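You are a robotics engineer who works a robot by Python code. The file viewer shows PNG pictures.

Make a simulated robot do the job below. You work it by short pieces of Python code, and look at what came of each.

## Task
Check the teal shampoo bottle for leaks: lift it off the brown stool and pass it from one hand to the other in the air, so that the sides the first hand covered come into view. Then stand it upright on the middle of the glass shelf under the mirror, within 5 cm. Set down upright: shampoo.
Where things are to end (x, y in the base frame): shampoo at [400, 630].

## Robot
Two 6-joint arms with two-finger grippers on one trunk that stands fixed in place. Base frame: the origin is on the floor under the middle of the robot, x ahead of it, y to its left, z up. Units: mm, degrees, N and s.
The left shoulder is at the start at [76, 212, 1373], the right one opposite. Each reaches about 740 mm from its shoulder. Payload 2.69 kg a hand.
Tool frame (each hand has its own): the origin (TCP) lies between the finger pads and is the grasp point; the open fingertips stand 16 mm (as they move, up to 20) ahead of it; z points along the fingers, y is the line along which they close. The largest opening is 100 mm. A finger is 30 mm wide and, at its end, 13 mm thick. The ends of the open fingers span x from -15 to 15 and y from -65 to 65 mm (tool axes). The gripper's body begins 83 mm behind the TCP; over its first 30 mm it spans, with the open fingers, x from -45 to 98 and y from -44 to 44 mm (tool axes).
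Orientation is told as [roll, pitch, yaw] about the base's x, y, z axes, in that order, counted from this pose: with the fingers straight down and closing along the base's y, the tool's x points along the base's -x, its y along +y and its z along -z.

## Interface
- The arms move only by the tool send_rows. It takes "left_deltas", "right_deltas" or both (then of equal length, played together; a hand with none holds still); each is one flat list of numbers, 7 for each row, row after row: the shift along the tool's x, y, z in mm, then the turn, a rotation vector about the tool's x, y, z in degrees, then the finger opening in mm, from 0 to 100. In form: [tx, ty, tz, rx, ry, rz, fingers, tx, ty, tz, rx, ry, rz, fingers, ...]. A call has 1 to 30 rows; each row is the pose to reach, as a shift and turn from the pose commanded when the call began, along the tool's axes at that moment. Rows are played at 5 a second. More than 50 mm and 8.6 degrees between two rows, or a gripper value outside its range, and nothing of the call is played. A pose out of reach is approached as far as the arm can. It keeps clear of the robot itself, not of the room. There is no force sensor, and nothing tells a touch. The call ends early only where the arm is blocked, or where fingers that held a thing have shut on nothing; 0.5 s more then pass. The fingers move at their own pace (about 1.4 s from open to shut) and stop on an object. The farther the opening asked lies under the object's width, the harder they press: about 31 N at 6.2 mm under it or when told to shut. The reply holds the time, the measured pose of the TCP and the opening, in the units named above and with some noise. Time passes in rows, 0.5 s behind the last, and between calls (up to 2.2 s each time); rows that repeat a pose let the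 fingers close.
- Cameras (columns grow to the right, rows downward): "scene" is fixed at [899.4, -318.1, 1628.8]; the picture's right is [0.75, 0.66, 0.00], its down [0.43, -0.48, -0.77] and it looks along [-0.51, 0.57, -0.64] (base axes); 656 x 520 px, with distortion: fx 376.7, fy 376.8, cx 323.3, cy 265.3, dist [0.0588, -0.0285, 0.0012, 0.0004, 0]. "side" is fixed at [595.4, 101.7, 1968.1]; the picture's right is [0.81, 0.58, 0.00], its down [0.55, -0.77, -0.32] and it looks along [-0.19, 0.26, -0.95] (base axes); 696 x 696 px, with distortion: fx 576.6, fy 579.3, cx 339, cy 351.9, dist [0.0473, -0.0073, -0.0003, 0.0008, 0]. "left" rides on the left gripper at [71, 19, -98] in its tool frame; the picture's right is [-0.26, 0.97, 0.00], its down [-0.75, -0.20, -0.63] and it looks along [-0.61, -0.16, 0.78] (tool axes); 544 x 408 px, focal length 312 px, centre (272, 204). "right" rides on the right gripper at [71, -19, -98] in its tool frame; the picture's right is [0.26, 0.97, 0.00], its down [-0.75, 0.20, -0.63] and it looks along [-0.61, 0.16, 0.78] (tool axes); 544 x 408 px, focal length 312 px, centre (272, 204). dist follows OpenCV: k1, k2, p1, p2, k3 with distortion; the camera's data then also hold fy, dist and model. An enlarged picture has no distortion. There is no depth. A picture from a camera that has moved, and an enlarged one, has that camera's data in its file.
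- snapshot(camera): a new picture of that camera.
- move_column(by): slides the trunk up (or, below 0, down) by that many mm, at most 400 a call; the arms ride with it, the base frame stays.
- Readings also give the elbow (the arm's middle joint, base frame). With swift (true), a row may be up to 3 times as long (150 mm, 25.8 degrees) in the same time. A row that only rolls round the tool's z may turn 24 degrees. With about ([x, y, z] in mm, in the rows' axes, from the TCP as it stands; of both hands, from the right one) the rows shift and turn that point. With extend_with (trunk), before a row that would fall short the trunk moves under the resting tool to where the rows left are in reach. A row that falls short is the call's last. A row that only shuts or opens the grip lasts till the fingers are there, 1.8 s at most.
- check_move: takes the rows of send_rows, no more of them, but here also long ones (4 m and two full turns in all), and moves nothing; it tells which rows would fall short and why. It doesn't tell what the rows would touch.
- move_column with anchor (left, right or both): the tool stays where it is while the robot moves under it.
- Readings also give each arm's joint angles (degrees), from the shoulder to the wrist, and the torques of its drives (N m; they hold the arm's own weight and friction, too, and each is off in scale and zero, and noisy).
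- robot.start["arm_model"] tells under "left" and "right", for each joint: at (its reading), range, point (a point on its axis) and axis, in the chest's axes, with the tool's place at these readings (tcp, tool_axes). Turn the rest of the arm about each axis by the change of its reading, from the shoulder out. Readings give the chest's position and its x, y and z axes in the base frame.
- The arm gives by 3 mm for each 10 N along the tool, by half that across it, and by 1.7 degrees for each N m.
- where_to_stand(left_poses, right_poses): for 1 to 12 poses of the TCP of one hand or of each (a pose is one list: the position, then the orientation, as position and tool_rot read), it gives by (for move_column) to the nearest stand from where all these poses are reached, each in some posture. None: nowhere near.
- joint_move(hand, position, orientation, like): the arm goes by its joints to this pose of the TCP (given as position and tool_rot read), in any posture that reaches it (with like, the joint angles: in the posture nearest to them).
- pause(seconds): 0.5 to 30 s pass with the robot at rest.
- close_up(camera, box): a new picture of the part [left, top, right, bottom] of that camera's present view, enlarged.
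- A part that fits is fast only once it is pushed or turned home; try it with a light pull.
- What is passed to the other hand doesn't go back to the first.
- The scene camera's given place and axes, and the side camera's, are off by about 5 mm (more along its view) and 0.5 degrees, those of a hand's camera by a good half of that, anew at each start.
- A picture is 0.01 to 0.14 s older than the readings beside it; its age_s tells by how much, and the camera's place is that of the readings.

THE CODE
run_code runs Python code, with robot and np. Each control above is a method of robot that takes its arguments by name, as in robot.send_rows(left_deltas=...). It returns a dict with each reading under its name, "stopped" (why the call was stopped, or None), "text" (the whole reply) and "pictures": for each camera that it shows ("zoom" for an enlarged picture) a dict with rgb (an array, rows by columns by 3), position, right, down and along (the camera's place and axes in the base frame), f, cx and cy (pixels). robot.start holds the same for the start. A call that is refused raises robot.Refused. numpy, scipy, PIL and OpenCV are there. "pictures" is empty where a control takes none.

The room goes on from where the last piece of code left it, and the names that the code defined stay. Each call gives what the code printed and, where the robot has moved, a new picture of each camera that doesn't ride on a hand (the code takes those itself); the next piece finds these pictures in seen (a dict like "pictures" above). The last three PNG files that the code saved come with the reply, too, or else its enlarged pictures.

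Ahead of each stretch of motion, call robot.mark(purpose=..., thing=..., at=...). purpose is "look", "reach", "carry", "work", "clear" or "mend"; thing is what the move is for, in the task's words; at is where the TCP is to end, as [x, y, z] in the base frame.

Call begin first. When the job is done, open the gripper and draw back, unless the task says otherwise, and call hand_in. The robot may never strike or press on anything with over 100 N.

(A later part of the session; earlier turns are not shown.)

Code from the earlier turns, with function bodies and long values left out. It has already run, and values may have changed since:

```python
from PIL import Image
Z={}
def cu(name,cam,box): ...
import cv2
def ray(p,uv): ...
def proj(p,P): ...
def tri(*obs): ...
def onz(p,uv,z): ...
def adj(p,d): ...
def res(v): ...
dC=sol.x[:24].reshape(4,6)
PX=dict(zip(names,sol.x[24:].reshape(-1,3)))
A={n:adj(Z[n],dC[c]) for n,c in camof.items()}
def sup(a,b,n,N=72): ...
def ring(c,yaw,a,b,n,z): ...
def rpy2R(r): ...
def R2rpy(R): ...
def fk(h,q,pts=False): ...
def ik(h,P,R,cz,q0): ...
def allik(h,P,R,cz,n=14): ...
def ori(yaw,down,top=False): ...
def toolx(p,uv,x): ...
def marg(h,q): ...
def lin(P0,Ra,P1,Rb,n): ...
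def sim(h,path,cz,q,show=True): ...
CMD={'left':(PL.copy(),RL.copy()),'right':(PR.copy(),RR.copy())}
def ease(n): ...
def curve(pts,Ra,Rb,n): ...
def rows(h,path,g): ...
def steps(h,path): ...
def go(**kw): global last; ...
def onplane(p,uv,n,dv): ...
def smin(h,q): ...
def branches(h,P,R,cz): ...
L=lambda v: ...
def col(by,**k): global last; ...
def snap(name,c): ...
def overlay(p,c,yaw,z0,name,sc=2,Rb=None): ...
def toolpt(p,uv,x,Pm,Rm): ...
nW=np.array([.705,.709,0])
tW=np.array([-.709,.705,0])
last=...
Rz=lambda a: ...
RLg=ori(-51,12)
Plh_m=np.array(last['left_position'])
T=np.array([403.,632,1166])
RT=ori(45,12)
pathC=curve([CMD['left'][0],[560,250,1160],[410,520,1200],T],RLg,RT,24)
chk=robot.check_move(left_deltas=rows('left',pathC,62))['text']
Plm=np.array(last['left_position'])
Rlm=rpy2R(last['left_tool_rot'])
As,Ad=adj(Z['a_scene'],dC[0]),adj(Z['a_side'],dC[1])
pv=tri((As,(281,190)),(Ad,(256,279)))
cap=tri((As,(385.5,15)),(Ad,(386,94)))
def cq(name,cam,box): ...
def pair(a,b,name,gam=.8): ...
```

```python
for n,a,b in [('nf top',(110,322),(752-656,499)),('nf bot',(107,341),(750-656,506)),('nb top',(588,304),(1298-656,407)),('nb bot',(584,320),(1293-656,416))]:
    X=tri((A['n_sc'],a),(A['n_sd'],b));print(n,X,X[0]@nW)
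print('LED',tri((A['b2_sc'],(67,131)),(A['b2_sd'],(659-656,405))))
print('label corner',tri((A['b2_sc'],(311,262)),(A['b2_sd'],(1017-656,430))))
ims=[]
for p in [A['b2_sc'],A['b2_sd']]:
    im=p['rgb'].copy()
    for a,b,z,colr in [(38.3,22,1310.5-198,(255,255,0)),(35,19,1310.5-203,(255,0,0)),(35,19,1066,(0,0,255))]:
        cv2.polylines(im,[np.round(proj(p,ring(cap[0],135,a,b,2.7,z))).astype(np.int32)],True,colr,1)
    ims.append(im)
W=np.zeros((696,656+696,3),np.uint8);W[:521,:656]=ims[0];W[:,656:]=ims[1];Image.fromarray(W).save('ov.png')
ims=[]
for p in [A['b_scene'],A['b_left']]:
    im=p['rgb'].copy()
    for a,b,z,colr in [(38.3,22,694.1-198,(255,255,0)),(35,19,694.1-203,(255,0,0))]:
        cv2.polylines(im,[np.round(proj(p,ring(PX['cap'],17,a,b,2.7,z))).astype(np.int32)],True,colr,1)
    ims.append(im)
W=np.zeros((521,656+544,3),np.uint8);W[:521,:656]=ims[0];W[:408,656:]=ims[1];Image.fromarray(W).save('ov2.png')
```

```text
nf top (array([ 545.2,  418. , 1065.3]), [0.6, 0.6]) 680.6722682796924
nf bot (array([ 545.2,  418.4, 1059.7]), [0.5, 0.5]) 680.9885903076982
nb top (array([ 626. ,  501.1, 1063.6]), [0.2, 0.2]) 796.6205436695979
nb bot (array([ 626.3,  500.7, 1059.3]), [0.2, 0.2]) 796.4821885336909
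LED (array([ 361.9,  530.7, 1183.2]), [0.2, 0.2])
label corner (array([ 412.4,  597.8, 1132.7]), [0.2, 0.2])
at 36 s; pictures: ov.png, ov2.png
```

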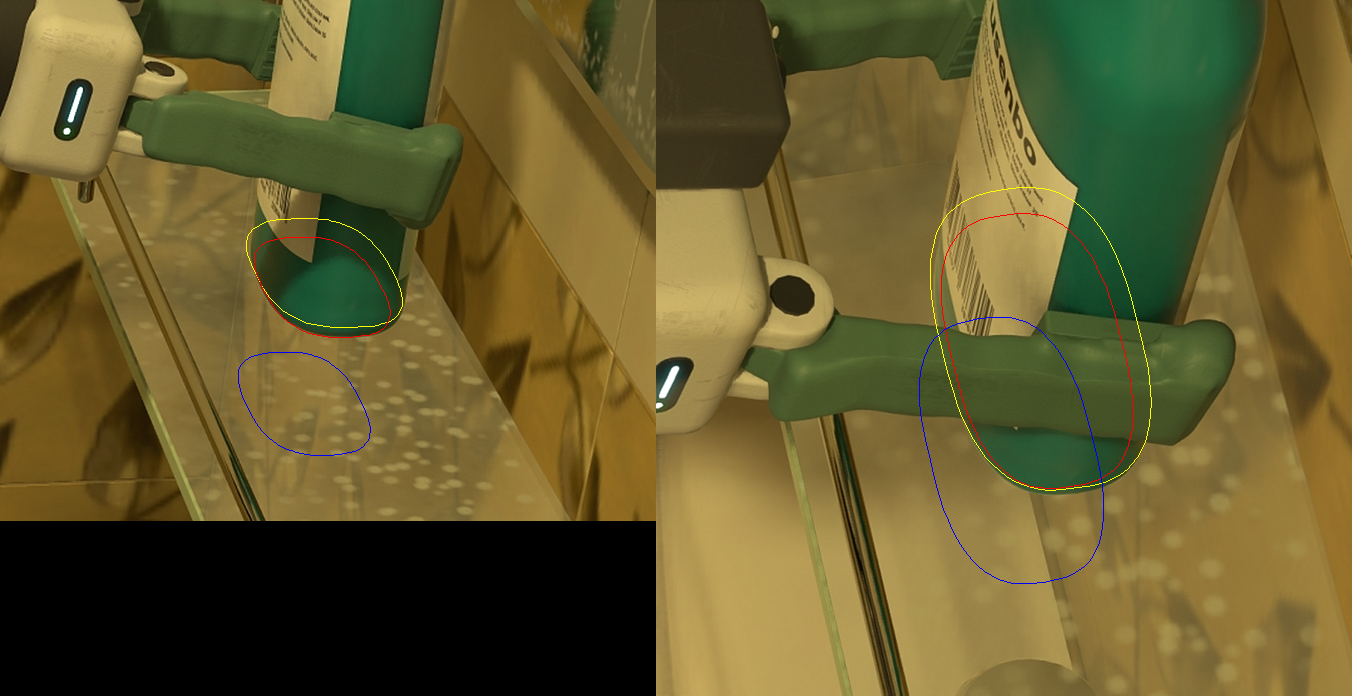

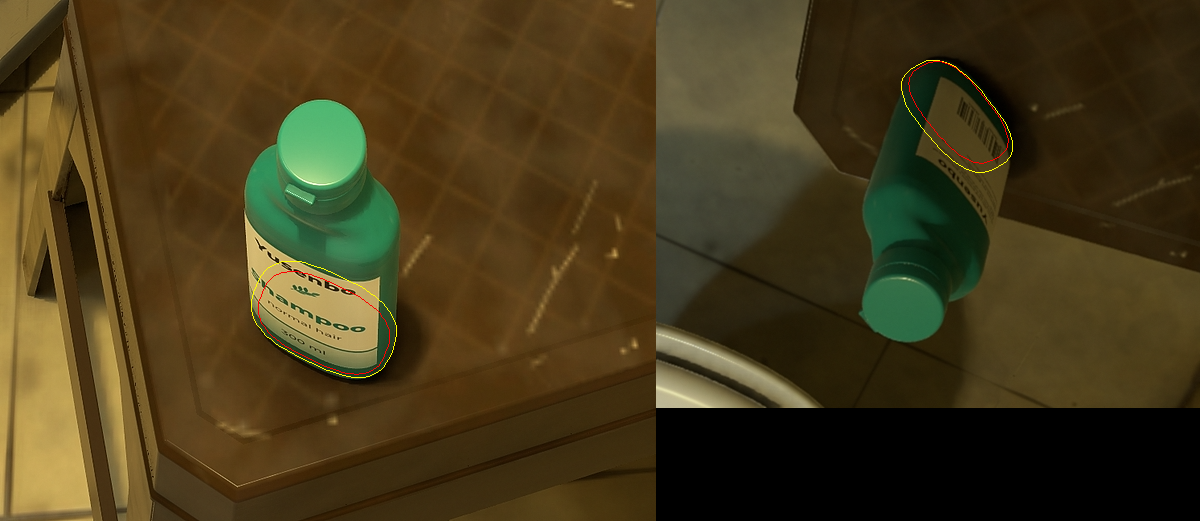

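```python
T2=T+[3,0.5,-43.5]
robot.mark(purpose='carry',thing='teal shampoo bottle',at=L(T2))
path=[(T+(T2-T)*u,RT) for u in [.17,.43,.68,.85,.95,1]]
go(left=(path,62))
snap('l5','left');cq('b2_sc','scene',[365,150,445,214]);cq('b2_sd','side',[365,170,465,270]);pair('b2_sc','b2_sd','bot')
cq('a_scene','scene',[315,95,495,238]);cq('a_side','side',[290,90,570,370]);pair('a_scene','a_side','ov')
```

```text
time: 37.1
left_position: [404.7, 632.9, 1123.8]
left_tool_rot: [0.6, -77.9, 44.1]
left_grip_width: 78.3
left_joint angles: [-15.0, 52.0, 0.0, 85.9, -39.0, -36.0, 101.8]
left_joint torques: [3.81, 8.8, 0.12, 2.49, -0.29, 0.18, 0.04]
left_elbow: [28.2, 440.6, 1197.4]
right_position: [510.5, -110.0, 1170.2]
right_tool_rot: [0.8, 65.1, -142.9]
right_grip_width: 80.5
right_joint angles: [16.8, 20.8, 0.0, 111.4, -132.5, 64.0, -19.7]
right_joint torques: [7.76, 4.77, 1.27, 2.42, 0.69, -0.48, -0.19]
right_elbow: [185.5, -309.0, 1121.7]
left joints allow a turn about the tool's z of: [270.0, -70.0]
trunk travel left (down, up): [-930.0, 10.0]
chest position: [-1.1, 1.2, 1371.5]
chest axes: [[1.0, 0.0002, 0.0004], [-0.0002, 1.0, 0.0001], [-0.0004, -0.0001, 1.0]]
at 37 s; pictures: scene, side, l5.png, bot.png, ov.png
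```

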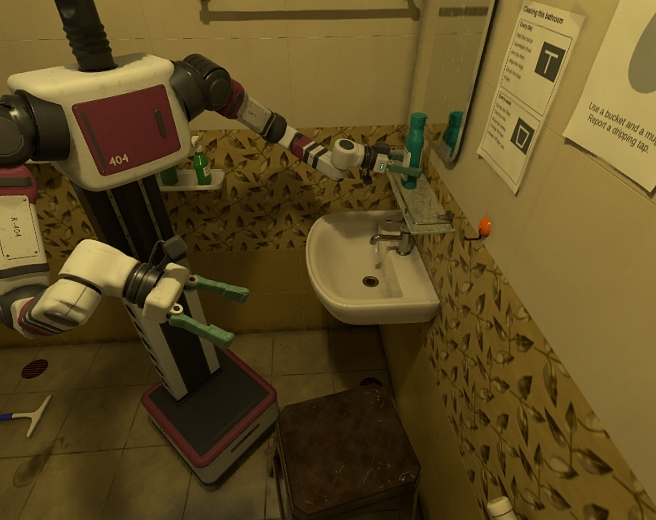

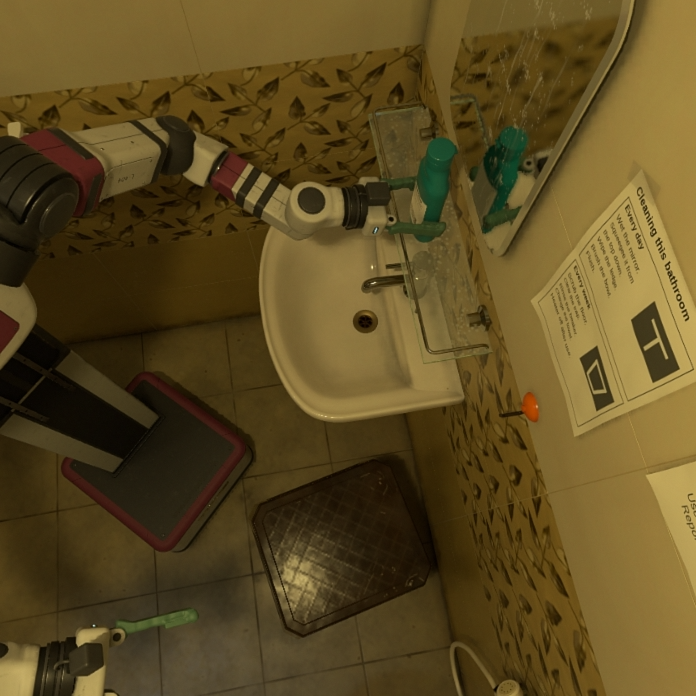

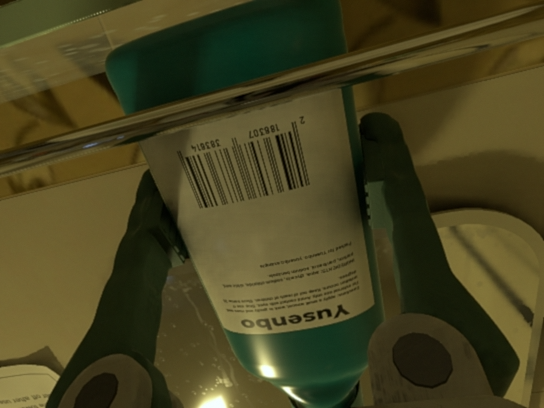

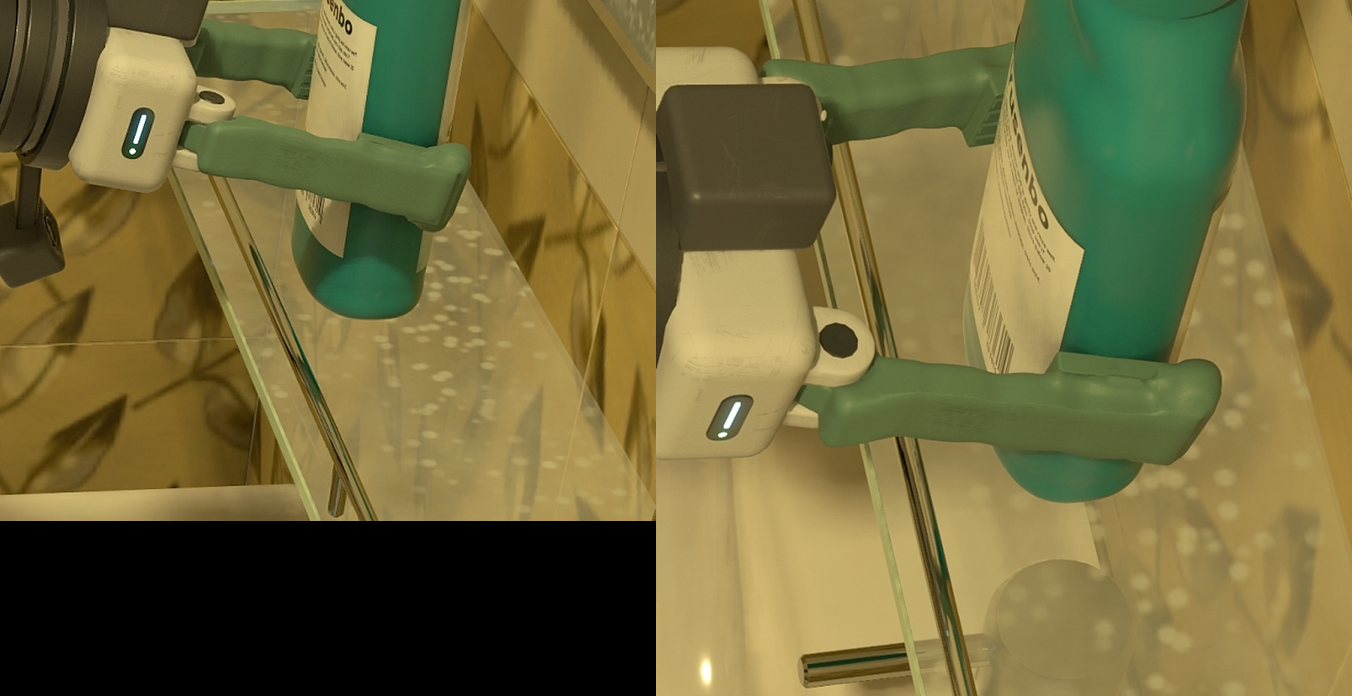

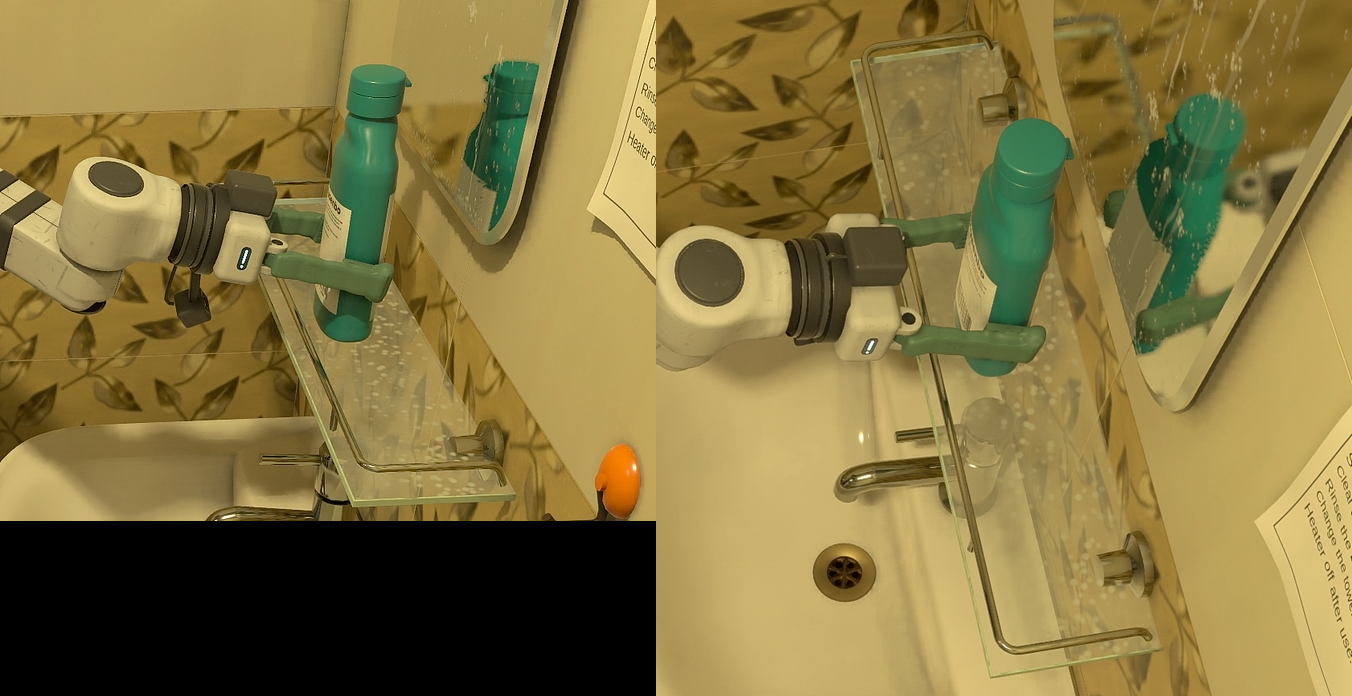

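```python
p=Z['l5'];print(p['position'])
print('glass edge',[onplane(p,uv,nW,681) for uv in [(0,46),(60,29),(110,13),(0,22),(50,6)]])
print('bottle foot',[onplane(p,uv,nW,714) for uv in [(200,19),(240,6)]])
print('cap',tri((A['a_scene'],(378.5,74)),(A['a_side'],(1033-656,146))))
cu('edge','left',[0,0,300,225]);Image.fromarray((255*(Z['edge']['rgb']/255)**.6).astype(np.uint8)).rotate(180).save('edge.png')
```

```text
[ 311.4  566.6 1074.6]
glass edge [array([ 389.8,  572.9, 1061.9]), array([ 381. ,  581.7, 1062.4]), array([ 374. ,  588.6, 1062.5]), array([ 388. ,  574.7, 1058.7]), array([ 380.8,  581.8, 1058.9])]
bottle foot [array([ 392.6,  616.7, 1063.3]), array([ 384.8,  624.4, 1063.3])]
cap (array([ 401.7,  631.2, 1269.5]), [0.3, 0.3])
edge {'position': array([ 311.4,  566.6, 1074.6]), 'right': array([-0.6,  0.7,  0.3]), 'down': array([-0.2, -0.5,  0.9]), 'along': array([0.7, 0.5, 0.4]), 'f': 565.9, 'cx': 493.2, 'cy': 369.9, 'age_s': 0.028} (408, 544, 3)
at 37 s; pictures: edge.png
```

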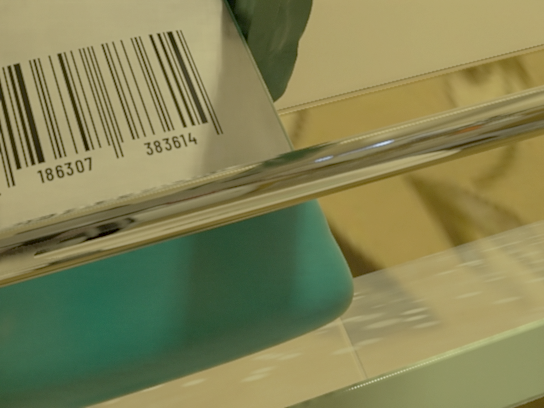

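```python
Pe=T2-135*nW-25*tW+[0,0,22]
path=curve([T2,T2-90*nW+[0,0,20],Pe],RT,RT,7);print(steps('left',path),[RT.T@(p-T2) for p,_ in path])
sim('left',path,1371.5,last['left_joint angles'])
chk=robot.check_move(left_deltas=rows('left',path,100))['text'];print(chk)
if 'every row' in chk:
    robot.mark(purpose='clear',thing='teal shampoo bottle',at=L(Pe))
    go(left=([CMD['left']]+path,100))
    snap('l6','left');cq('a_scene','scene',[315,95,495,238]);cq('a_side','side',[290,90,570,370]);pair('a_scene','a_side','ov')
```

```text
(np.float64(27.413022790831466), np.float64(3.579669511007093e-15)) [array([ -0.1,  -0.2, -15.5]), array([  0. ,  -1.4, -39.7]), array([  0.7,  -4.3, -66.9]), array([  1.9,  -9.1, -92.7]), array([   3.6,  -15.2, -113.7]), array([   5.3,  -21.2, -128.6]), array([   6.5,  -25.4, -136.5])]
   [ 395.5  621.6 1125.8] [-17.4  51.9  89.9 -38.8 -38.7 101.7] 0.0 elbow [  19.7  437.5 1197.4]
   [ 379.5  604.  1130.7] [-21.6  52.   96.8 -38.6 -42.8 101.3] 0.0 elbow [   1.3  436.5 1202. ]
   [ 362.6  583.1 1135.8] [-25.7  51.3 103.9 -39.  -47.1 100.4] 0.0 elbow [ -17.   432.8 1204.9]
   [ 348.1  561.7 1139.9] [-28.8  49.5 110.2 -39.9 -50.6  98.3] 0.0 elbow [ -32.2  425.1 1202.9]
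   [ 337.5  542.6 1142.6] [-30.4  46.5 115.1 -41.  -53.   95.1] 0.0 elbow [ -43.   414.  1195.7]
   [ 331.3  527.8 1144. ] [-30.9  43.3 118.3 -41.9 -54.3  91.7] 0.0 elbow [ -49.2  401.9 1186.4]
   [ 328.6  519.2 1144.5] [-31.   41.1 120.  -42.5 -54.8  89.4] 0.0 elbow [ -51.8  393.4 1179.6]
every row is in reach
time: 40.3
left_position: [327.5, 519.6, 1143.7]
left_tool_rot: [0.6, -77.9, 44.8]
left_grip_width: 99.6
left_joint angles: [-31.1, 40.7, 0.0, 120.1, -42.7, -55.0, 89.1]
left_joint torques: [0.78, 6.26, 0.09, 3.55, -0.86, 0.11, -0.05]
left_elbow: [-51.0, 390.1, 1178.9]
right_position: [510.9, -110.0, 1170.0]
right_tool_rot: [0.8, 65.1, -143.0]
right_grip_width: 80.5
right_joint angles: [16.9, 20.8, 0.0, 111.4, -132.5, 64.1, -19.7]
right_joint torques: [8.57, 4.72, 1.49, 2.6, 0.76, -0.37, -0.1]
right_elbow: [185.5, -309.0, 1121.7]
left joints allow a turn about the tool's z of: [260.0, -80.0]
trunk travel left (down, up): [-930.0, 10.0]
chest position: [-0.6, 1.3, 1371.3]
chest axes: [[1.0, 0.0, -0.0001], [0.0, 1.0, 0.0], [0.0001, 0.0, 1.0]]
at 40 s; pictures: scene, side, l6.png, ov.png
```

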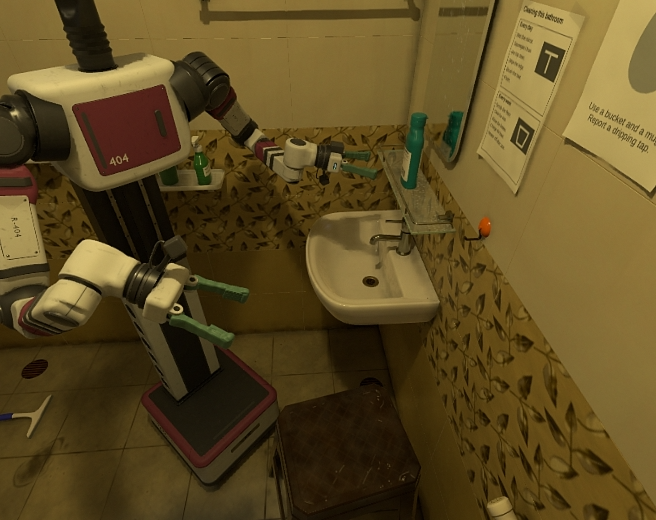

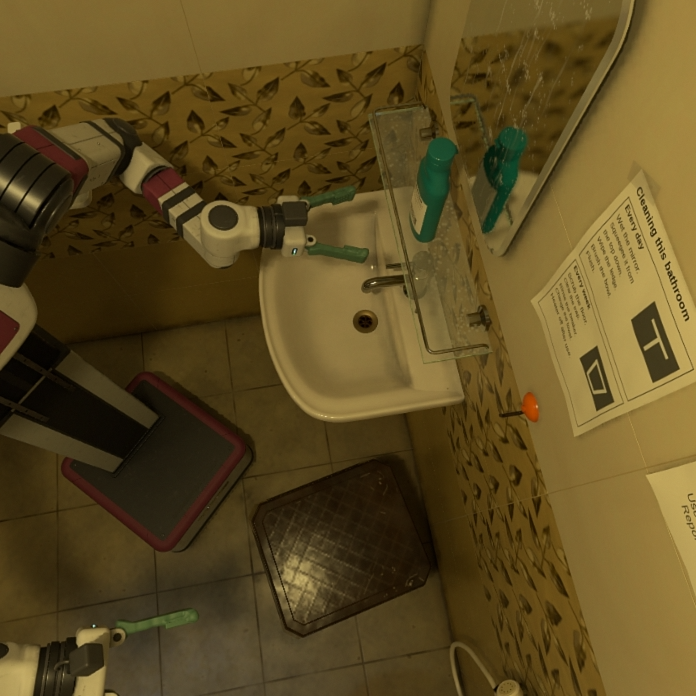

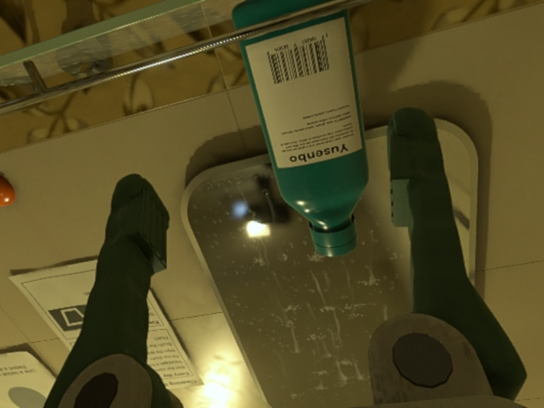

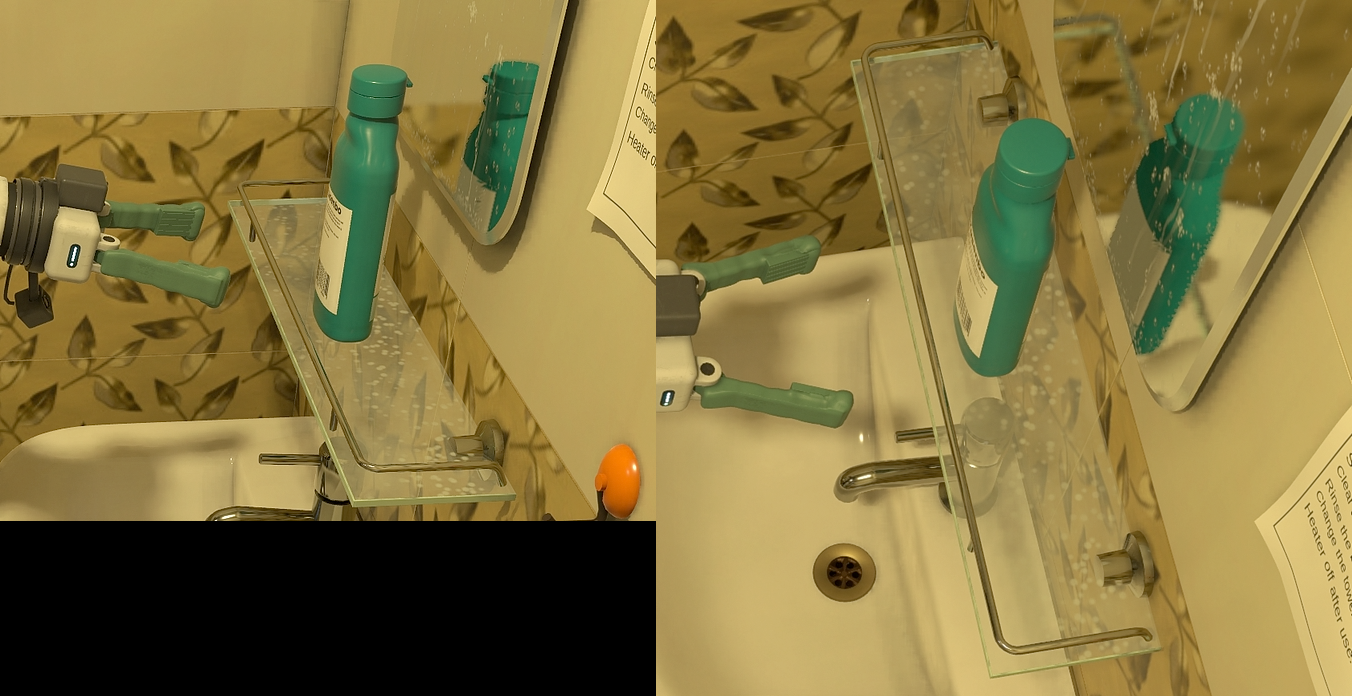

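Request:
hand_in()

```text
Handed in.
```

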